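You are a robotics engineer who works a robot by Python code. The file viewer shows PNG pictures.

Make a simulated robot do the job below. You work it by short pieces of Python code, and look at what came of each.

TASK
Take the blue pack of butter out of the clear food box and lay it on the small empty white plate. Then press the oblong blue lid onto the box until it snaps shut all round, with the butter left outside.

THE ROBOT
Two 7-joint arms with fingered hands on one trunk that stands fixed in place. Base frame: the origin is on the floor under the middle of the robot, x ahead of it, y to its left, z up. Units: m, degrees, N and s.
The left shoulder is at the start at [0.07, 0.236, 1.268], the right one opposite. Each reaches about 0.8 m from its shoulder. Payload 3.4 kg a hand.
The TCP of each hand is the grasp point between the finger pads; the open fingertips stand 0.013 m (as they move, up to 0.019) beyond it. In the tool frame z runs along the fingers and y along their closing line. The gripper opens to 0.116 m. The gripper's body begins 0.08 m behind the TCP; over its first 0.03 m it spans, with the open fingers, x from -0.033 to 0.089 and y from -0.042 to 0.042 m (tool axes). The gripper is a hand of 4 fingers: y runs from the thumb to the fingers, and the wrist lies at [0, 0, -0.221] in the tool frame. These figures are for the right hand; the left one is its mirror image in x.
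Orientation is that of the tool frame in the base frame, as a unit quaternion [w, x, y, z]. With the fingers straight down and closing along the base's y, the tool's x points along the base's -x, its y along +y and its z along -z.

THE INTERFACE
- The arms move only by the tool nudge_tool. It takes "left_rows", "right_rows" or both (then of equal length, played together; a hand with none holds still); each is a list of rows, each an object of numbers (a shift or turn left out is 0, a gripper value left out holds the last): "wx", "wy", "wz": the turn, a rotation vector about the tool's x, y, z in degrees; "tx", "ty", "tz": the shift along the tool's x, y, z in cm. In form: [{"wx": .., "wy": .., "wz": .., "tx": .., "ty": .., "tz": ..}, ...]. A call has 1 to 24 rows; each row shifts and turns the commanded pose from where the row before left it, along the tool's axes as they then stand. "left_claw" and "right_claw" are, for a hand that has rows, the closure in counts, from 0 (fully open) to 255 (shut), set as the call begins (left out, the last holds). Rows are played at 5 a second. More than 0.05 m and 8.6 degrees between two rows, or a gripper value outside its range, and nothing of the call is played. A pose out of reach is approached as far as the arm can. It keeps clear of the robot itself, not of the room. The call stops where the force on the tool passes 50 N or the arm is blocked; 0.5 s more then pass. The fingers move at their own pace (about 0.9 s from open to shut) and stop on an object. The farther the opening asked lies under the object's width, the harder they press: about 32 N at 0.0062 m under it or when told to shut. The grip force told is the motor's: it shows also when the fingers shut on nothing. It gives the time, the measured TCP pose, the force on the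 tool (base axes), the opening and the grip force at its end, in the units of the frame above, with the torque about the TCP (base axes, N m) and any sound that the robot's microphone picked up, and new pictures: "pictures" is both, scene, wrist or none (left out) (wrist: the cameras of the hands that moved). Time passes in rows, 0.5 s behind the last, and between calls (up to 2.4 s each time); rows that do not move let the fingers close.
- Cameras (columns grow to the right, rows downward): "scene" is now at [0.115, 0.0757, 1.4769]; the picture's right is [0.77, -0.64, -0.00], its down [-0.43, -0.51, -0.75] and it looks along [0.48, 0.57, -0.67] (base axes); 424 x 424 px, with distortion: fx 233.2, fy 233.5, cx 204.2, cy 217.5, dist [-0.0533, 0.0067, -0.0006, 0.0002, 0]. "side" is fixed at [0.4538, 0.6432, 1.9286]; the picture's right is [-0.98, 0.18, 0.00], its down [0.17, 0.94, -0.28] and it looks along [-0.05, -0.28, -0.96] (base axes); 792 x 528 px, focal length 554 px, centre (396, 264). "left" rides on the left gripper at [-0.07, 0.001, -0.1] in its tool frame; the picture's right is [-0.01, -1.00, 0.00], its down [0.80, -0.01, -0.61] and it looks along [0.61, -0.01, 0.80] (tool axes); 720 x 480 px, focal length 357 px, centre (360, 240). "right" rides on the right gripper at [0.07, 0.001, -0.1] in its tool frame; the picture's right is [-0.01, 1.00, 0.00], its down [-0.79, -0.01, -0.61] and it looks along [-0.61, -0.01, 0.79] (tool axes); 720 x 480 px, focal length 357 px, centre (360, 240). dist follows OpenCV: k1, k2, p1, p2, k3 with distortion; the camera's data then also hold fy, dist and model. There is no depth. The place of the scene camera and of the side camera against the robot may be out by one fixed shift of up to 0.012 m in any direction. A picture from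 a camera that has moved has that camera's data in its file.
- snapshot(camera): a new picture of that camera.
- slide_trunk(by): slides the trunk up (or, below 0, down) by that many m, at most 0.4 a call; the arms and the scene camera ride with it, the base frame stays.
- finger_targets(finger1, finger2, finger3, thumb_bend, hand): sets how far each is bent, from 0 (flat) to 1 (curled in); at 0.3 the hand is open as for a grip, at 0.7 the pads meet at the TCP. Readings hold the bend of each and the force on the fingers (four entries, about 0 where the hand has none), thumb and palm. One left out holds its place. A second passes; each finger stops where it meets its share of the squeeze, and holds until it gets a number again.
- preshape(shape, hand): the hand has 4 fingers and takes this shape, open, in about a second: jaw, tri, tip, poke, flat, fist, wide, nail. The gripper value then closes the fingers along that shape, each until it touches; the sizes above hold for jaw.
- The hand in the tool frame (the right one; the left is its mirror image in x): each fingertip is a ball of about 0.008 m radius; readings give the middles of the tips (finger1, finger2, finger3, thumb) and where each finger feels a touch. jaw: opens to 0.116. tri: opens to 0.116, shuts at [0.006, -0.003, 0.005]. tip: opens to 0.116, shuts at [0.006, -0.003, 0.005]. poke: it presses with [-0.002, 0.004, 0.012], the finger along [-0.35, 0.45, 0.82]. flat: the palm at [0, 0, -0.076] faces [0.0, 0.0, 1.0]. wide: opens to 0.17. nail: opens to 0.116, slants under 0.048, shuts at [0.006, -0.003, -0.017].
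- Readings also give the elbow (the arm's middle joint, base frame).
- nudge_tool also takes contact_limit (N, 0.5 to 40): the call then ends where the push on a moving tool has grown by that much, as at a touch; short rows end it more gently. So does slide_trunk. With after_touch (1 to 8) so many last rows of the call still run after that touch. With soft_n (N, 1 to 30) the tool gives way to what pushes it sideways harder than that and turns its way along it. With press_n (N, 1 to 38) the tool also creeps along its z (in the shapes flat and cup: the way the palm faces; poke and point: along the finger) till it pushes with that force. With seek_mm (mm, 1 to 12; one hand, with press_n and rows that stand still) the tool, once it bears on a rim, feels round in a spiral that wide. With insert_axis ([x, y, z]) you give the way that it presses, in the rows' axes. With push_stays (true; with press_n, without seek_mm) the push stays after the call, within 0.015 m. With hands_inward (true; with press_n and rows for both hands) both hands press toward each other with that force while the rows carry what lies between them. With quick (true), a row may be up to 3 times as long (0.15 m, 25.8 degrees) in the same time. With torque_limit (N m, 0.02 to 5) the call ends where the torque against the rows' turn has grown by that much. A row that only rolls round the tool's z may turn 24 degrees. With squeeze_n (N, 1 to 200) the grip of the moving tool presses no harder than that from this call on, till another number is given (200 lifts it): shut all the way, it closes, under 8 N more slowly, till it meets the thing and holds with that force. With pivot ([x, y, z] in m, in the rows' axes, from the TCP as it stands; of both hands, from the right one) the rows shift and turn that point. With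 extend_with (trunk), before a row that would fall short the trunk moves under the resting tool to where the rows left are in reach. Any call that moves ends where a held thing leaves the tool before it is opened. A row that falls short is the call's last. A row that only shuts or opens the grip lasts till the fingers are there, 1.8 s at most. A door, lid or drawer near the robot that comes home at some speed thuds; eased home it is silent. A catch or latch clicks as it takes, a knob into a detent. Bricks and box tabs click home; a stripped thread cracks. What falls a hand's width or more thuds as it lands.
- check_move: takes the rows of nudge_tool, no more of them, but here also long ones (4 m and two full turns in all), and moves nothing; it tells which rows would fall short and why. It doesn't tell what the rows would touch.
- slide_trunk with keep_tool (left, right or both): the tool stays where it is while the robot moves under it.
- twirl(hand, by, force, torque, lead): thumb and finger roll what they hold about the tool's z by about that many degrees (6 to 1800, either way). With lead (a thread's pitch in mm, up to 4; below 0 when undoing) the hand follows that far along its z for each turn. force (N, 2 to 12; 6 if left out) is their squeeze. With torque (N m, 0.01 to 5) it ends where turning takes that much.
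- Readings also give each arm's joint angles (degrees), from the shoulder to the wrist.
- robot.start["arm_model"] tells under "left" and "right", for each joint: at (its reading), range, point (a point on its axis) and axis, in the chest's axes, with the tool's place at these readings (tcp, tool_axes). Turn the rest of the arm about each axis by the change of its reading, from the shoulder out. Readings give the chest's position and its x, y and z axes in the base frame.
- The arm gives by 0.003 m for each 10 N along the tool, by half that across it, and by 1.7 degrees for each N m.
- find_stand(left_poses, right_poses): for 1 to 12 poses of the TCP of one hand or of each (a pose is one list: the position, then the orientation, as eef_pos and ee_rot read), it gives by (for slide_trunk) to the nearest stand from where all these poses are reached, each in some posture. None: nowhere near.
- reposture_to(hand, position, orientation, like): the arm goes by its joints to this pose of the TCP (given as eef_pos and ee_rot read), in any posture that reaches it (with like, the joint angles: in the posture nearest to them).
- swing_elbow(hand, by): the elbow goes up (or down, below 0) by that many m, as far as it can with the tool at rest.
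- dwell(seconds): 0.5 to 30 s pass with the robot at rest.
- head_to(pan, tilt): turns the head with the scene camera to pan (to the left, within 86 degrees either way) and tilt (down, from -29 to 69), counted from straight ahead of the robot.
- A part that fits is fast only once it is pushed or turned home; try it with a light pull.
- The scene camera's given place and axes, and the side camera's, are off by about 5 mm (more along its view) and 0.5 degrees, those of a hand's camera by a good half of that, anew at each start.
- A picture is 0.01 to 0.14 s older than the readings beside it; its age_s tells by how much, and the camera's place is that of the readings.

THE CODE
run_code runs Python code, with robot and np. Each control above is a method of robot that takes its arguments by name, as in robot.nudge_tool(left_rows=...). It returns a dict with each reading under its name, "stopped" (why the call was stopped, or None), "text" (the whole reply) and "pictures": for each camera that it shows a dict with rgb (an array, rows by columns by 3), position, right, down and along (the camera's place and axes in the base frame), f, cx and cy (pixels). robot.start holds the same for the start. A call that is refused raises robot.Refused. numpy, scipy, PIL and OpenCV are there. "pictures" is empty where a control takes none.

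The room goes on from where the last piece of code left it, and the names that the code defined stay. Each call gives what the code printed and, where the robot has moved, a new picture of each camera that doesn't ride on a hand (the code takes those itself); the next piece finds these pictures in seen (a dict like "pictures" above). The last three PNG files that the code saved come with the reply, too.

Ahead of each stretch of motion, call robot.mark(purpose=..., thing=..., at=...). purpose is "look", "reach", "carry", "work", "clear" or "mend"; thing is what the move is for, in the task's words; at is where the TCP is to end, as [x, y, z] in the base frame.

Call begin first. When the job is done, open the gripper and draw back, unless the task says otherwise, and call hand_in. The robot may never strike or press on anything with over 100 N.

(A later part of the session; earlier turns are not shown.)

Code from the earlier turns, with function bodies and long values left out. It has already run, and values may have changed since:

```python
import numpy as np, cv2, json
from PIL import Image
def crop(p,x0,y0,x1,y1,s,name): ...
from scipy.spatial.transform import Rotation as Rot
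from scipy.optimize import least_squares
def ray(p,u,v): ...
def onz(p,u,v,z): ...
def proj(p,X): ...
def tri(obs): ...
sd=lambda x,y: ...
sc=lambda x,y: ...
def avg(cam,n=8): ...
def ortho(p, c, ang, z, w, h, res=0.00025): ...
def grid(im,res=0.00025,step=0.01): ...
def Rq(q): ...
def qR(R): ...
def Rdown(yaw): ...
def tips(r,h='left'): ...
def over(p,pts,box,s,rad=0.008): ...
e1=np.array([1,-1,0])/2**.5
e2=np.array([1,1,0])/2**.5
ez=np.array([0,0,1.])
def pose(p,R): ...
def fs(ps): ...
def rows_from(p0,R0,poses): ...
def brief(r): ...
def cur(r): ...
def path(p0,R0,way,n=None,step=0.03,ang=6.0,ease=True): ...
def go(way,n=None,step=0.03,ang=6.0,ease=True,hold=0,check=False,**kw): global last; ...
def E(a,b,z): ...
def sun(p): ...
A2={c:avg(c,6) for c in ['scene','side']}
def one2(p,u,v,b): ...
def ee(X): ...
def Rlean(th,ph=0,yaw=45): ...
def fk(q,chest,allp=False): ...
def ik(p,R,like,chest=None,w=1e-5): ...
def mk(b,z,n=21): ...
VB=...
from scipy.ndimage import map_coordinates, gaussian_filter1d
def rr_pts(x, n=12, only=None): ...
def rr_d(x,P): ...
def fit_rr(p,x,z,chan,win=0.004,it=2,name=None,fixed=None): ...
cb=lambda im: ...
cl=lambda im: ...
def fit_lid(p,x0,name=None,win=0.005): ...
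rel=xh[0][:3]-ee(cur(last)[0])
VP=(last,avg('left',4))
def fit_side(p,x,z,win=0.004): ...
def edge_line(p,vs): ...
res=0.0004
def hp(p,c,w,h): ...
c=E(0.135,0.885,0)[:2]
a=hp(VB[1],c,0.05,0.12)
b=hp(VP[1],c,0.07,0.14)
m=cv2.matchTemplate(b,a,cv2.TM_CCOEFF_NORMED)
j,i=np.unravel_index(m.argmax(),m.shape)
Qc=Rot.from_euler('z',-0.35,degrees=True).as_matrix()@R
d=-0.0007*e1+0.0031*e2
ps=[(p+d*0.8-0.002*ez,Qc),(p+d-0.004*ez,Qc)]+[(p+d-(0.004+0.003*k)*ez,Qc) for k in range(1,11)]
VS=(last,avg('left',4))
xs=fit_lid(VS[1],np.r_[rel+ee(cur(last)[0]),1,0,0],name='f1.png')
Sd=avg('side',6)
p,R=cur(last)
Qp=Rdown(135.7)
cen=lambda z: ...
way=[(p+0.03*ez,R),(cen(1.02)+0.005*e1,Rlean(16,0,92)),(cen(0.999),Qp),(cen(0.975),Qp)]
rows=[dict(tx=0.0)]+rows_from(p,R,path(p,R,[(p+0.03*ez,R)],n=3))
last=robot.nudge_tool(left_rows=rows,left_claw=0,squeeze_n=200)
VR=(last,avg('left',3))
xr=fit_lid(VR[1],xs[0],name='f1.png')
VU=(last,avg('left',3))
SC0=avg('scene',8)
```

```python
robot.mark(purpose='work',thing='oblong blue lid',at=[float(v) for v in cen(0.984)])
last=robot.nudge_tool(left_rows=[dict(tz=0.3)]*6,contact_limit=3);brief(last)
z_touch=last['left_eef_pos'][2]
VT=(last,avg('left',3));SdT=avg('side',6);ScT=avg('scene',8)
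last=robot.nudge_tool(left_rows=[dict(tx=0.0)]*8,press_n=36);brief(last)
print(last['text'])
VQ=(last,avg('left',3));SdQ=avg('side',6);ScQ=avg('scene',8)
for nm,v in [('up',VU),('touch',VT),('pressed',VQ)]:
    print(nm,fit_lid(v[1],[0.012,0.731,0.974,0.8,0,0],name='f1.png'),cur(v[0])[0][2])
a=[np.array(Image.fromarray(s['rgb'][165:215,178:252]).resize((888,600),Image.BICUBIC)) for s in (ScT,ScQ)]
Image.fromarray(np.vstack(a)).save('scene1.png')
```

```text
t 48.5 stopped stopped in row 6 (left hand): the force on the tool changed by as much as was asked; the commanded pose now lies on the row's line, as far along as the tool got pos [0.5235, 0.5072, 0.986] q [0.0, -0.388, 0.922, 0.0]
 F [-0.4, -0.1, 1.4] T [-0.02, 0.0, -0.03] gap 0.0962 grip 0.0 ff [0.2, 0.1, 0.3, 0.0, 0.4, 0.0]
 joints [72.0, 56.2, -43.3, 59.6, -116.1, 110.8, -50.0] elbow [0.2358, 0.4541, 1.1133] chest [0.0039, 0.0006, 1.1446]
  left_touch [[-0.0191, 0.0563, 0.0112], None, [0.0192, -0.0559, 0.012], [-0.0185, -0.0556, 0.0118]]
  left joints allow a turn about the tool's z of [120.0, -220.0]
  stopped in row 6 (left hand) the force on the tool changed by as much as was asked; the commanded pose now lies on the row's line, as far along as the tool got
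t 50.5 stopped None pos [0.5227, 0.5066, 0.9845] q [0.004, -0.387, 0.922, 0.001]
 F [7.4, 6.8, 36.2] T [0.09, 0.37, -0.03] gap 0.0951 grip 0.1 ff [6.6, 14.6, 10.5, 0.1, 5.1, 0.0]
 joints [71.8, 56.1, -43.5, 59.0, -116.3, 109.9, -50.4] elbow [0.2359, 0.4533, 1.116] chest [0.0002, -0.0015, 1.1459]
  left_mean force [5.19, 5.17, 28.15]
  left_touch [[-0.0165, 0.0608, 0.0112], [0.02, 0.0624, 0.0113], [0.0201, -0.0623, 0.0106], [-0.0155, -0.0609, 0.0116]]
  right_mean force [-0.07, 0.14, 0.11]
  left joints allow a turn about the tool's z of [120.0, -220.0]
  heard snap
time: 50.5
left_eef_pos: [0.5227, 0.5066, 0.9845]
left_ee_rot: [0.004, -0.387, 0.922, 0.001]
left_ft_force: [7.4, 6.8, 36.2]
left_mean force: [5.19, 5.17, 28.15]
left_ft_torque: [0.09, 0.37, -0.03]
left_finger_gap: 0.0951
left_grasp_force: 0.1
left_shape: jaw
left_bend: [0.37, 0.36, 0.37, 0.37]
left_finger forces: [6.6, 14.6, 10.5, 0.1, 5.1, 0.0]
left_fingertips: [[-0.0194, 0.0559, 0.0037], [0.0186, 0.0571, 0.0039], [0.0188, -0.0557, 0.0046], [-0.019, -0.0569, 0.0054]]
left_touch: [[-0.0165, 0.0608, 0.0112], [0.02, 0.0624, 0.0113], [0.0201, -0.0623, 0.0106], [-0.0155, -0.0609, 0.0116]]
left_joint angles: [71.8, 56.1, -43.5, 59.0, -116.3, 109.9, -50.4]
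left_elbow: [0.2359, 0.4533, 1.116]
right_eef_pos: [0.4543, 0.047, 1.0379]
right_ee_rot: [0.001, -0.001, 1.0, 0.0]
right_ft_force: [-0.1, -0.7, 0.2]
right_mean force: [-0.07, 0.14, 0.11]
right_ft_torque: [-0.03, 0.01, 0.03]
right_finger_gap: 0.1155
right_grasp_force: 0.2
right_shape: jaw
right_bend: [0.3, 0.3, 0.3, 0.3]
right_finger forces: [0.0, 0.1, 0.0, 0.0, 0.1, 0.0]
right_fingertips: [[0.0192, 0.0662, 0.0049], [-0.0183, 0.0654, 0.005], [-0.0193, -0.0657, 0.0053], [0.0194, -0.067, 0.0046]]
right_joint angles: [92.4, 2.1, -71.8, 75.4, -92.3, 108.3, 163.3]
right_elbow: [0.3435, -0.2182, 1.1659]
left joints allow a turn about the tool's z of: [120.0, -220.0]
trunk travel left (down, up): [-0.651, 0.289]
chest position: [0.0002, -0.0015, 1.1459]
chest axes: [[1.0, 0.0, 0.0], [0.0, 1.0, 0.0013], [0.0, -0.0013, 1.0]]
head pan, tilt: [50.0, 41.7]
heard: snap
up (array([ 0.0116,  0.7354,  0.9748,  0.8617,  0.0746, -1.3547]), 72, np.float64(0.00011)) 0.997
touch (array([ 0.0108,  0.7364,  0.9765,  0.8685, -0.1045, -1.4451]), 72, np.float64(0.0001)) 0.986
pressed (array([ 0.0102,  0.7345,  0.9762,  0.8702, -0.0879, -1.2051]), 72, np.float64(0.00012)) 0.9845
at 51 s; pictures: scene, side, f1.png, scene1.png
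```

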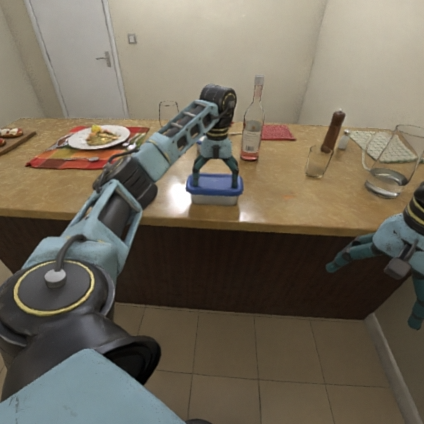

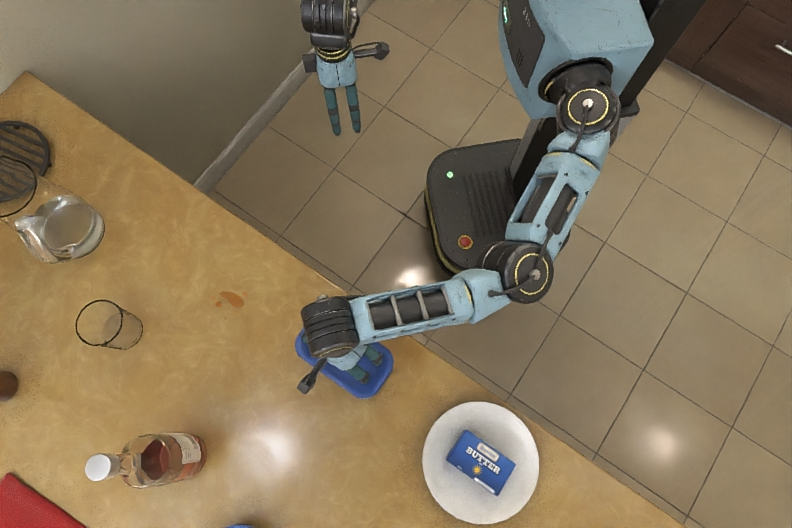

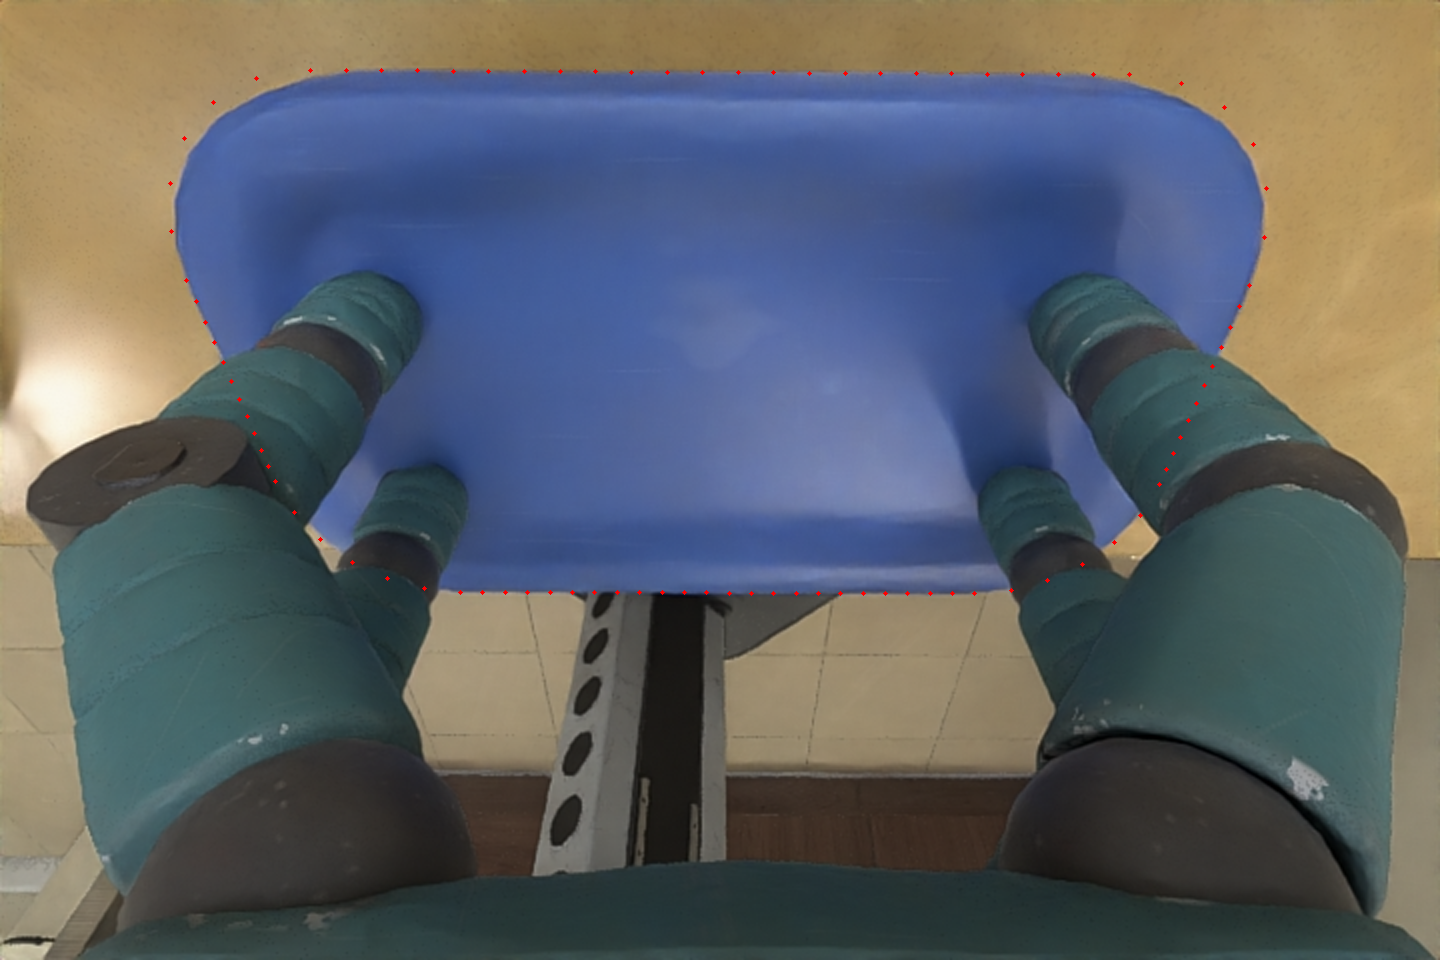

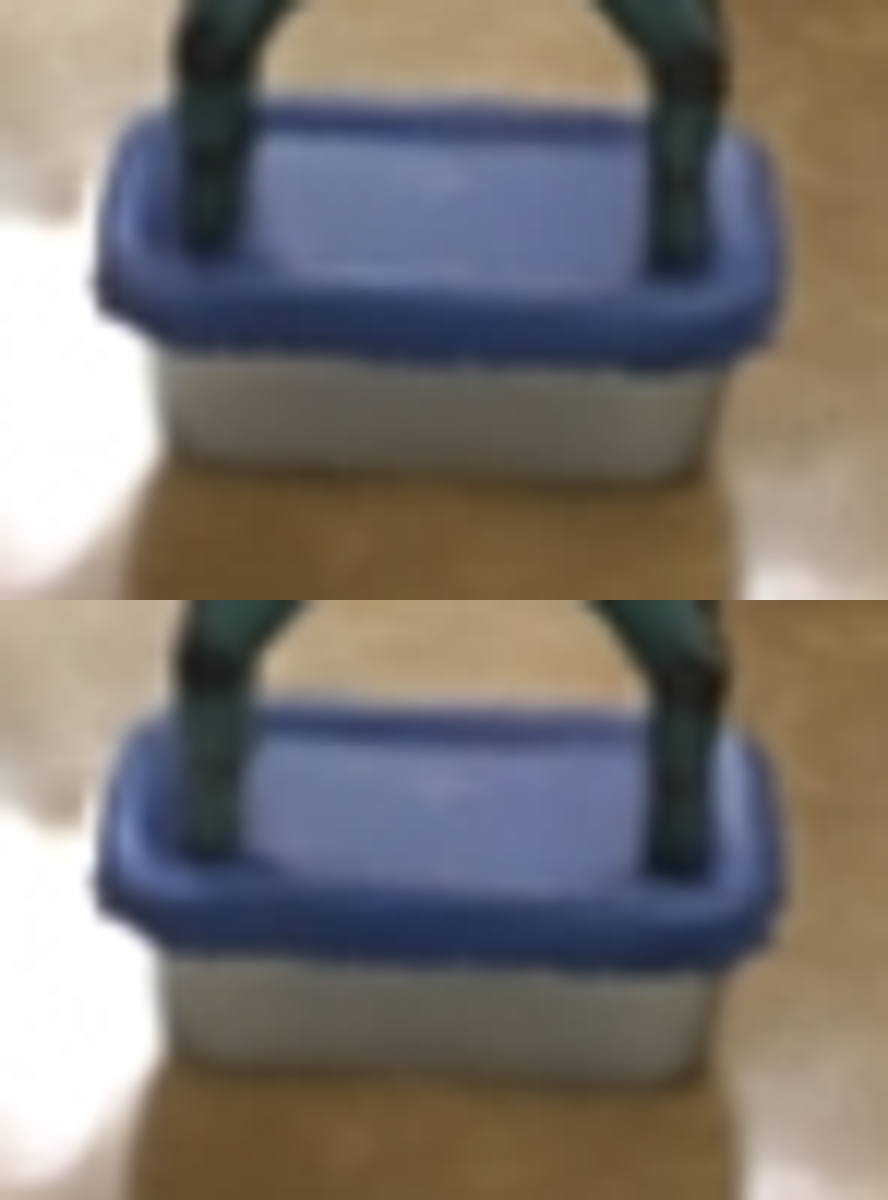

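```python
def big(s,box,k): 
    x0,y0,x1,y1=box;return np.array(Image.fromarray(s['rgb'][y0:y1,x0:x1]).resize(((x1-x0)*k,(y1-y0)*k),Image.LANCZOS))
g=lambda a:(255*(a/255.)**0.6).astype(np.uint8)
r1=np.hstack([big(s,(180,178,204,202),22) for s in (ScT,ScQ)]);r2=np.hstack([big(s,(226,178,250,202),22) for s in (ScT,ScQ)])
Image.fromarray(g(np.vstack([r1,r2]))).save('scene1.png')
Image.fromarray(np.hstack([big(s,(345,340,405,405),11) for s in (SdT,SdQ)])).save('side1.png')
Image.fromarray(np.vstack([big(v[1],(60,20,660,310),2) for v in (VT,VQ)])).save('l1.png')
for nm,s in [('touch',SdT),('pressed',SdQ)]: print(nm,fit_side(s,[0.009,0.7285,0.8,0.0849,0.0489,0.030],0.967))
print([k for k in last if 'heard' in k],repr(last['heard']))
```

```text
touch (array([0.0079, 0.7289, 0.4836, 0.0849, 0.0489, 0.03  ]), 70, np.float64(8e-05))
pressed (array([0.0079, 0.7283, 0.4293, 0.0849, 0.0489, 0.03  ]), 70, np.float64(0.00015))
['heard'] 'snap'
at 51 s; pictures: scene1.png, side1.png, l1.png
```

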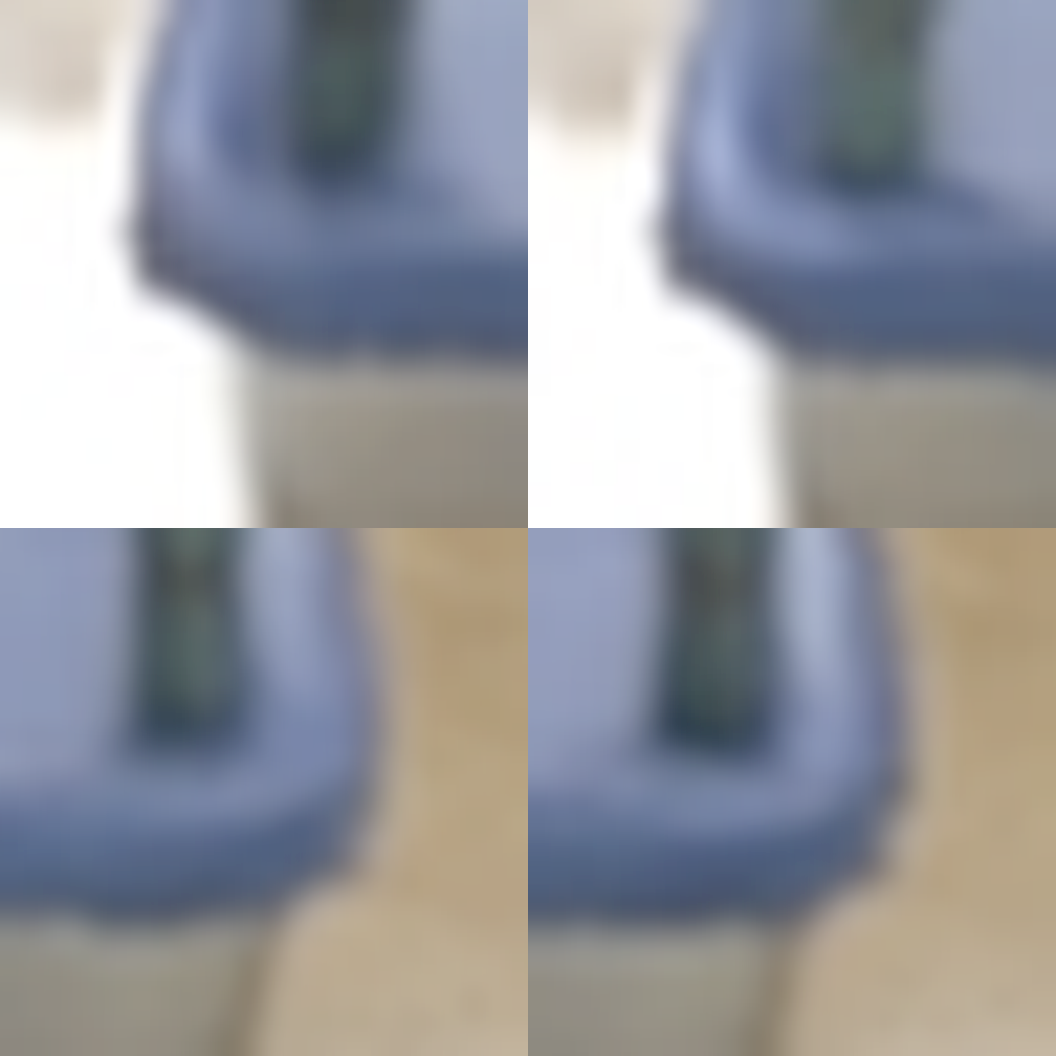

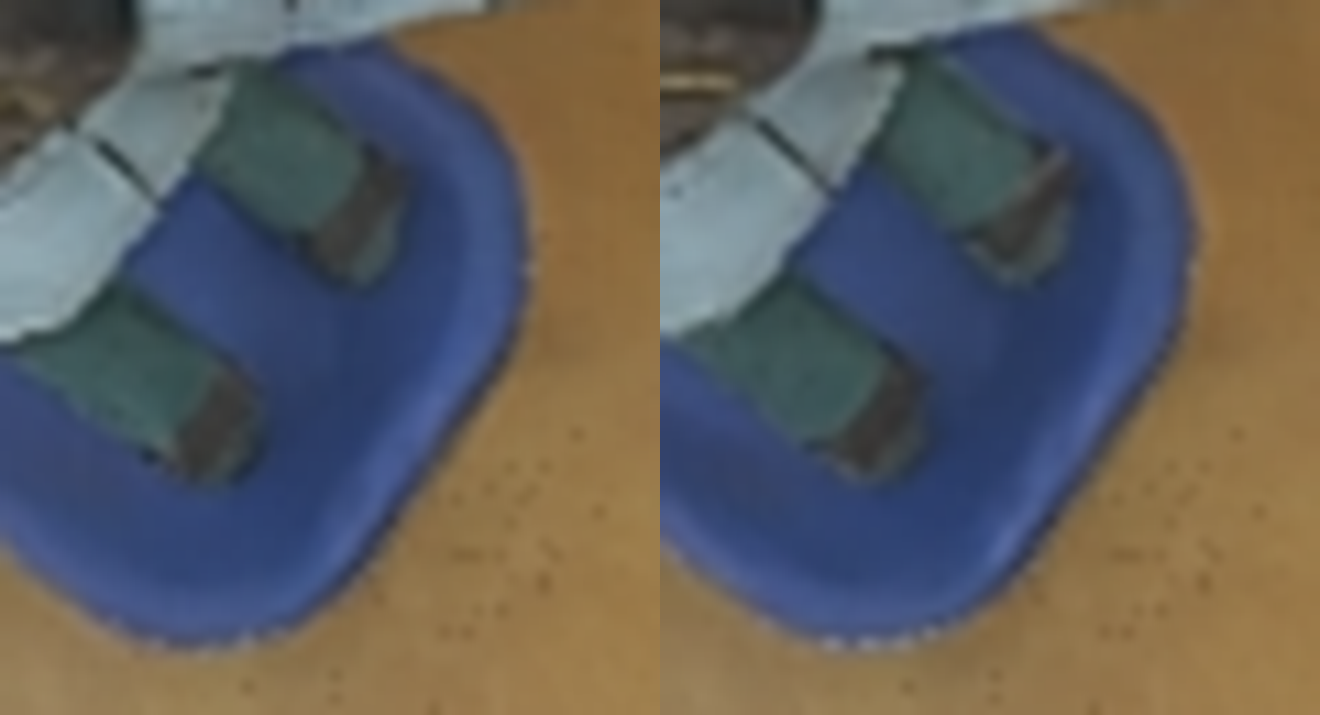

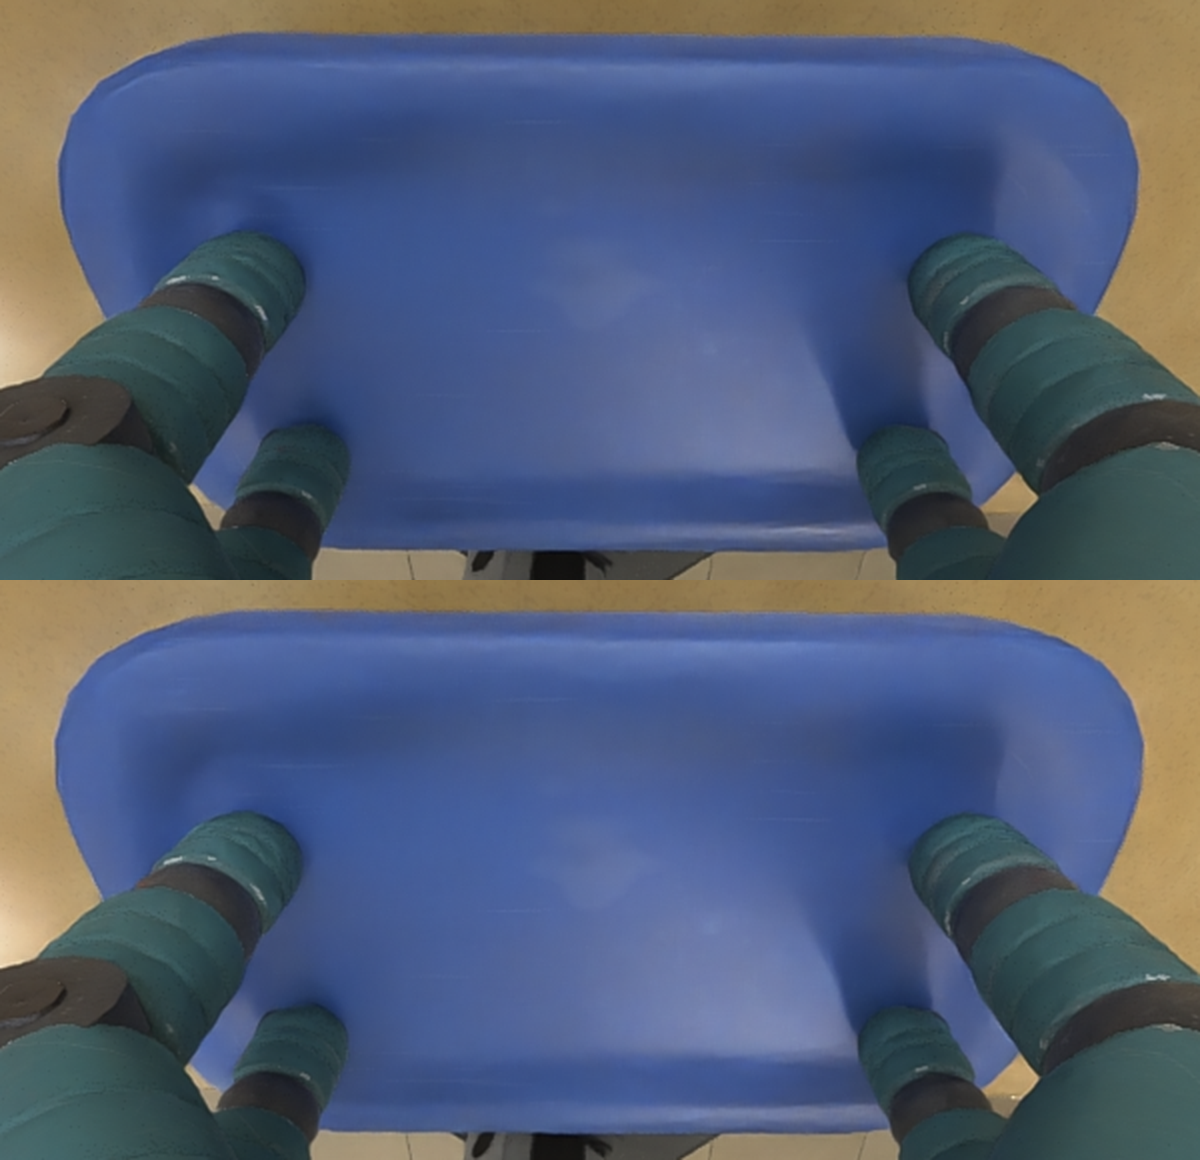

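```python
def tilt_rows(seq,start=(0,0)):
    rows=[];a=np.array(start,float)
    for tgt,n,h in seq:
        d=(np.array(tgt)-a)/n;rows+=[dict(wx=float(d[0]),wy=float(d[1])) for _ in range(n)]+[dict(tx=0.0) for _ in range(h)];a=np.array(tgt,float)
    return rows
rows=tilt_rows([((-3,-1.0),3,2),((-3,2.8),2,2),((3,2.8),3,2),((3,-1.0),2,2)])
rows[0]['tx']=-0.06;rows[1]['tx']=-0.06
print(len(rows),robot.check_move(left_rows=rows)['text'].split('\n')[0])
last=robot.nudge_tool(left_rows=rows,press_n=36,pivot=[0,0,0.012]);brief(last)
VW=(last,avg('left',3))
print(fit_lid(VW[1],[0.012,0.731,0.974,0.8,0,0],name='f1.png'))
print(fit_side(avg('side',4),[0.009,0.7285,0.8,0.0849,0.0489,0.030],0.967))
```

```text
18 every row is in reach
t 54.7 stopped None pos [0.5244, 0.5069, 0.9852] q [0.009, -0.387, 0.922, 0.001]
 F [8.6, 3.9, 36.7] T [1.0, 1.4, -0.31] gap 0.0949 grip 0.0 ff [11.7, 20.4, 4.4, 0.0, 0.2, 0.0]
 joints [71.1, 56.9, -43.2, 60.4, -115.7, 109.5, -50.0] elbow [0.2325, 0.4536, 1.1116] chest [0.0001, -0.0013, 1.1443]
  left_mean force [8.5, 2.84, 36.66]
  left_touch [[-0.0147, 0.0634, 0.011], [0.022, 0.0624, 0.0111], [0.0221, -0.0607, 0.0105], None]
  right_mean force [0.13, -0.08, 0.16]
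  left joints allow a turn about the tool's z of [120.0, -220.0]
(array([ 0.0107,  0.7341,  0.9755,  0.9323, -0.363 , -1.0382]), 73, np.float64(0.0001))
(array([0.0077, 0.728 , 0.4496, 0.0849, 0.0489, 0.03  ]), 69, np.float64(0.00014))
at 55 s; pictures: scene, side, f1.png
```

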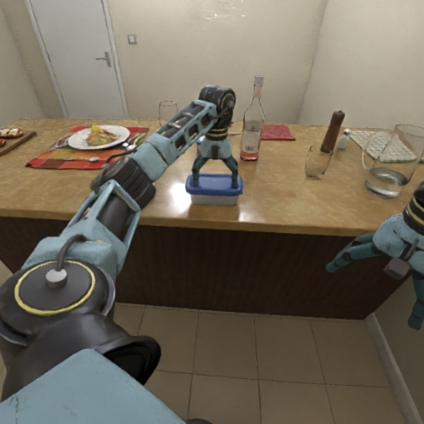

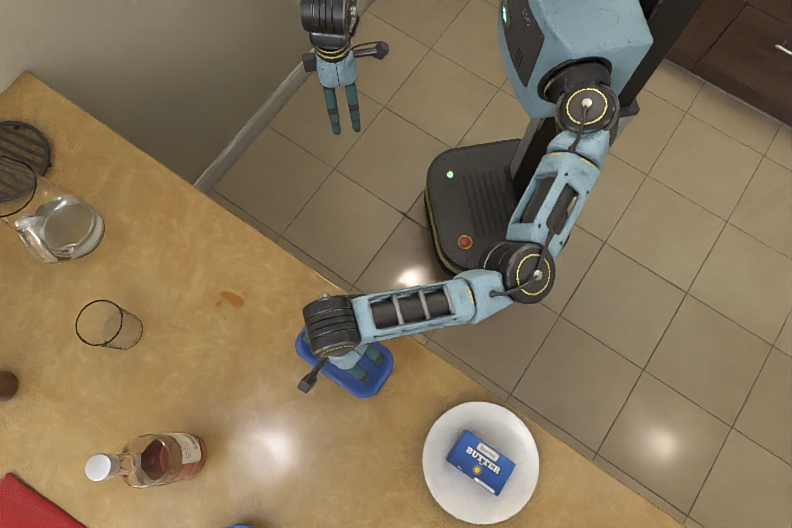

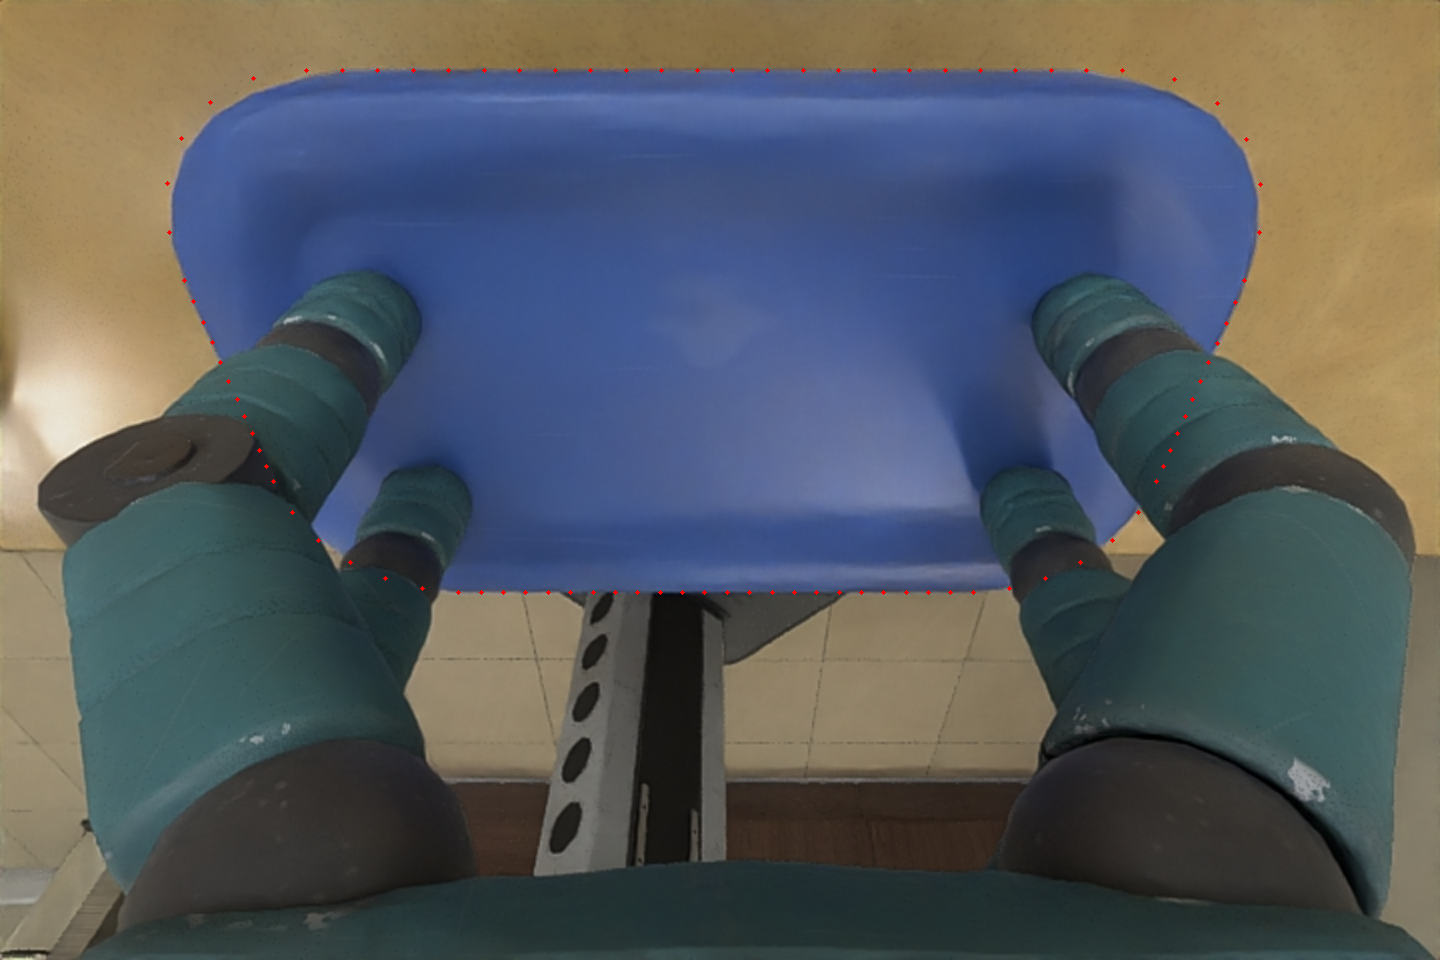

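```python
end=E(-0.03,0.58,1.08)
robot.mark(purpose='clear',thing='oblong blue lid',at=[float(v) for v in end])
rows=[dict(tz=-0.5,wx=-1.0,wy=0.3),dict(tz=-0.7,wx=-1.0,wy=0.3),dict(tz=-1.0,wx=-1.0,wy=0.4),dict(tz=-1.3)]
print(robot.check_move(left_rows=rows)['text'].split('\n')[0])
last=robot.nudge_tool(left_rows=rows);brief(last)
VE=(last,avg('left',3));print(fit_lid(VE[1],[0.012,0.734,0.975,0.8,0,-1.2]))
p,R=cur(last)
for le in (0,10,20,30):
    Qe=Rot.from_rotvec(np.radians(le)*e1).as_matrix()@Rdown(135.7)
    way=[(p+0.03*ez-0.03*e2,Rot.from_rotvec(np.radians(le*0.4)*e1).as_matrix()@Rdown(135.7)),(end,Qe)]
    rows=rows_from(p,R,path(p,R,way,n=9));txt=robot.check_move(left_rows=rows)['text'].split('\n')[0];print(le,txt)
    if txt.startswith('every'):
        last=robot.nudge_tool(left_rows=rows,left_claw=0);brief(last);break
F={c:avg(c,6) for c in ['scene','side','left']}
print('lid',fit_side(F['side'],[0.009,0.7285,0.8,0.0849,0.0489,0.030],0.967))
crop(F['scene'],85,160,265,220,7,'scene1.png');crop(F['side'],190,270,560,528,3,'side1.png');Image.fromarray(F['left']['rgb']).save('l1.png')
```

```text
every row is in reach
t 56.3 stopped None pos [0.5241, 0.5097, 1.0043] q [-0.001, -0.389, 0.921, -0.001]
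 F [1.1, -0.1, 0.2] T [0.0, -0.02, 0.0] gap 0.0948 grip 0.1 ff [0.0, 0.2, 0.0, 0.1, 0.0, 0.0]
 joints [75.2, 55.7, -43.9, 58.1, -116.6, 112.9, -50.6] elbow [0.2396, 0.4531, 1.1195] chest [0.0039, 0.0029, 1.1448]
  left joints allow a turn about the tool's z of [120.0, -220.0]
(array([ 0.01  ,  0.7361,  0.9764,  0.6219, -0.0206, -1.4836]), 71, np.float64(0.00013))
0 every row is in reach
t 59.4 stopped None pos [0.3879, 0.4311, 1.0788] q [0.001, -0.39, 0.921, 0.002]
 F [-0.3, -0.1, -0.4] T [0.0, 0.01, -0.05] gap 0.115 grip 0.0 ff [0.1, 0.0, 0.0, 0.1, 0.1, 0.0]
 joints [84.5, 84.0, -57.9, 105.1, -83.6, 115.7, -21.8] elbow [0.1234, 0.5056, 1.1647] chest [0.0029, 0.0022, 1.1578]
  left joints allow a turn about the tool's z of [150.0, -190.0]
lid (array([0.008 , 0.7284, 0.3301, 0.0849, 0.0489, 0.03  ]), 130, np.float64(0.0002))
at 59 s; pictures: scene, side, scene1.png, side1.png, l1.png
```

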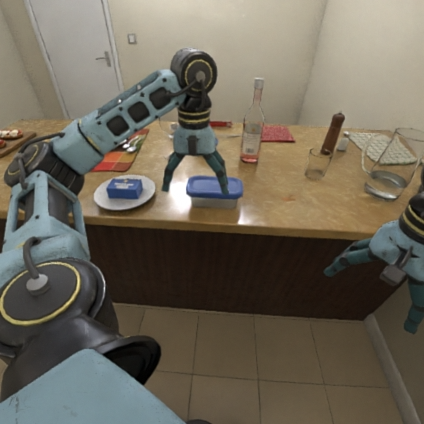

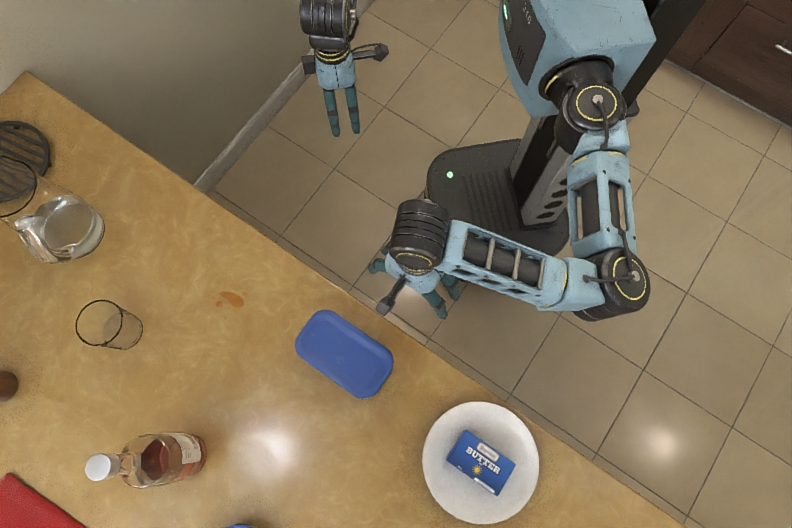

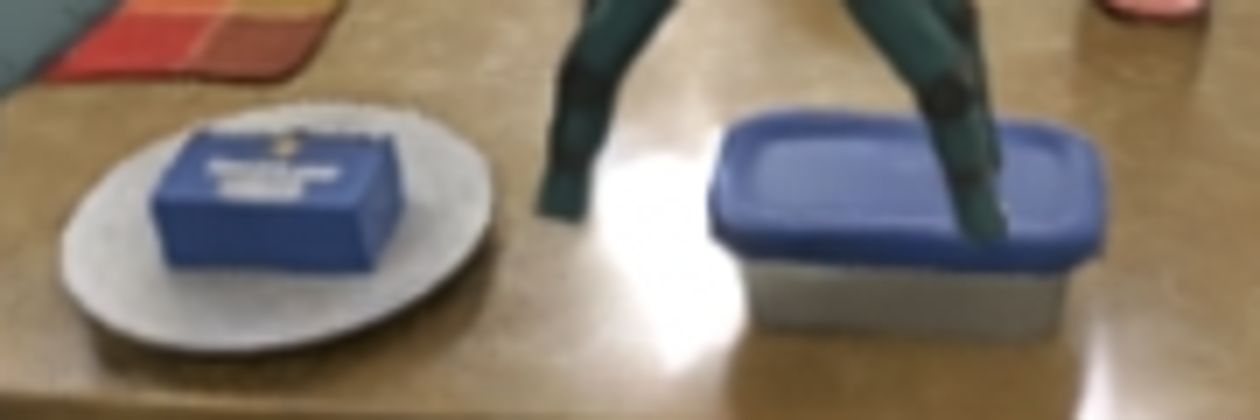

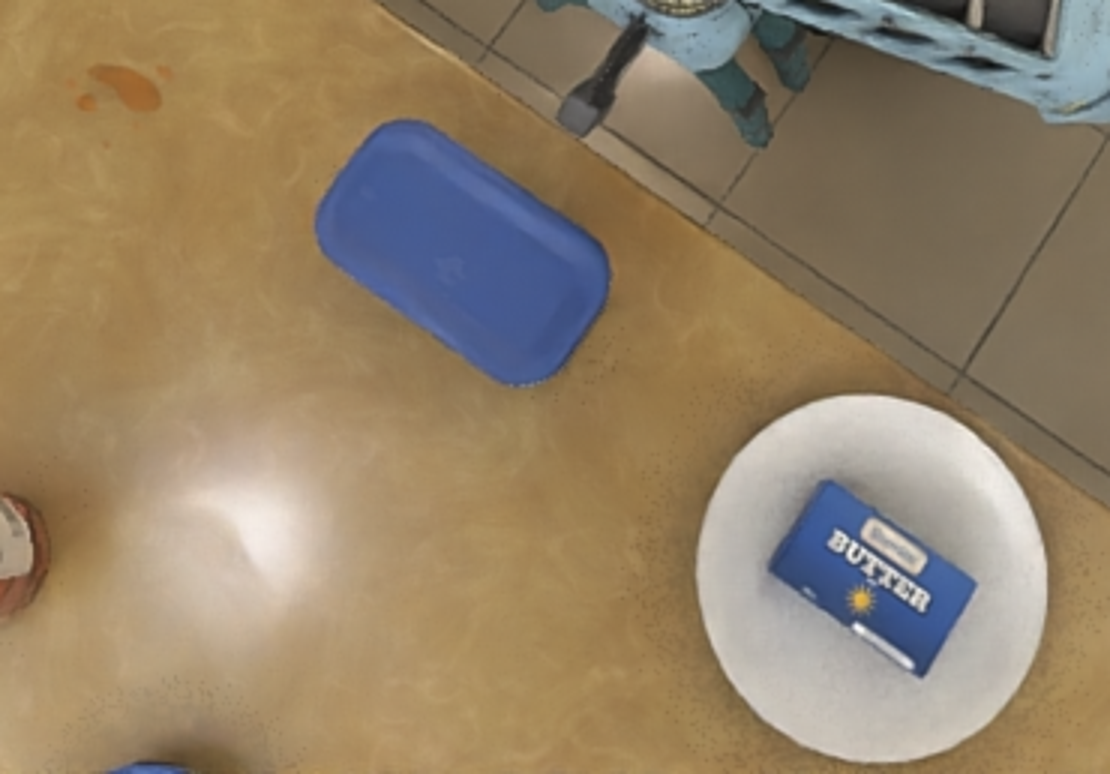

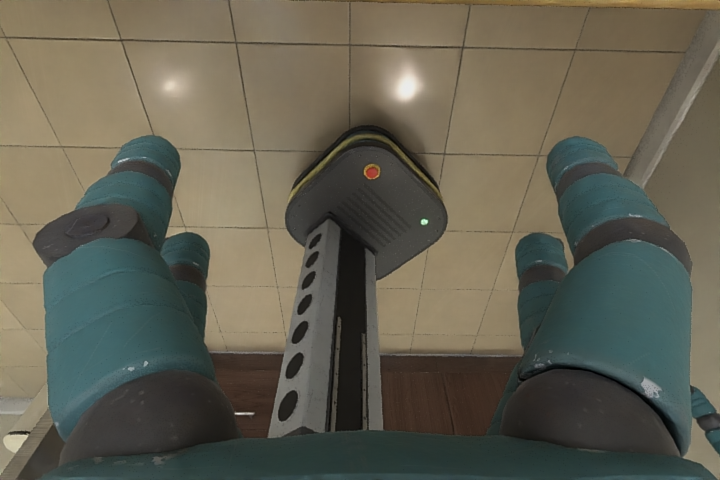

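Request:
hand_in()

```text
Handed in.
```

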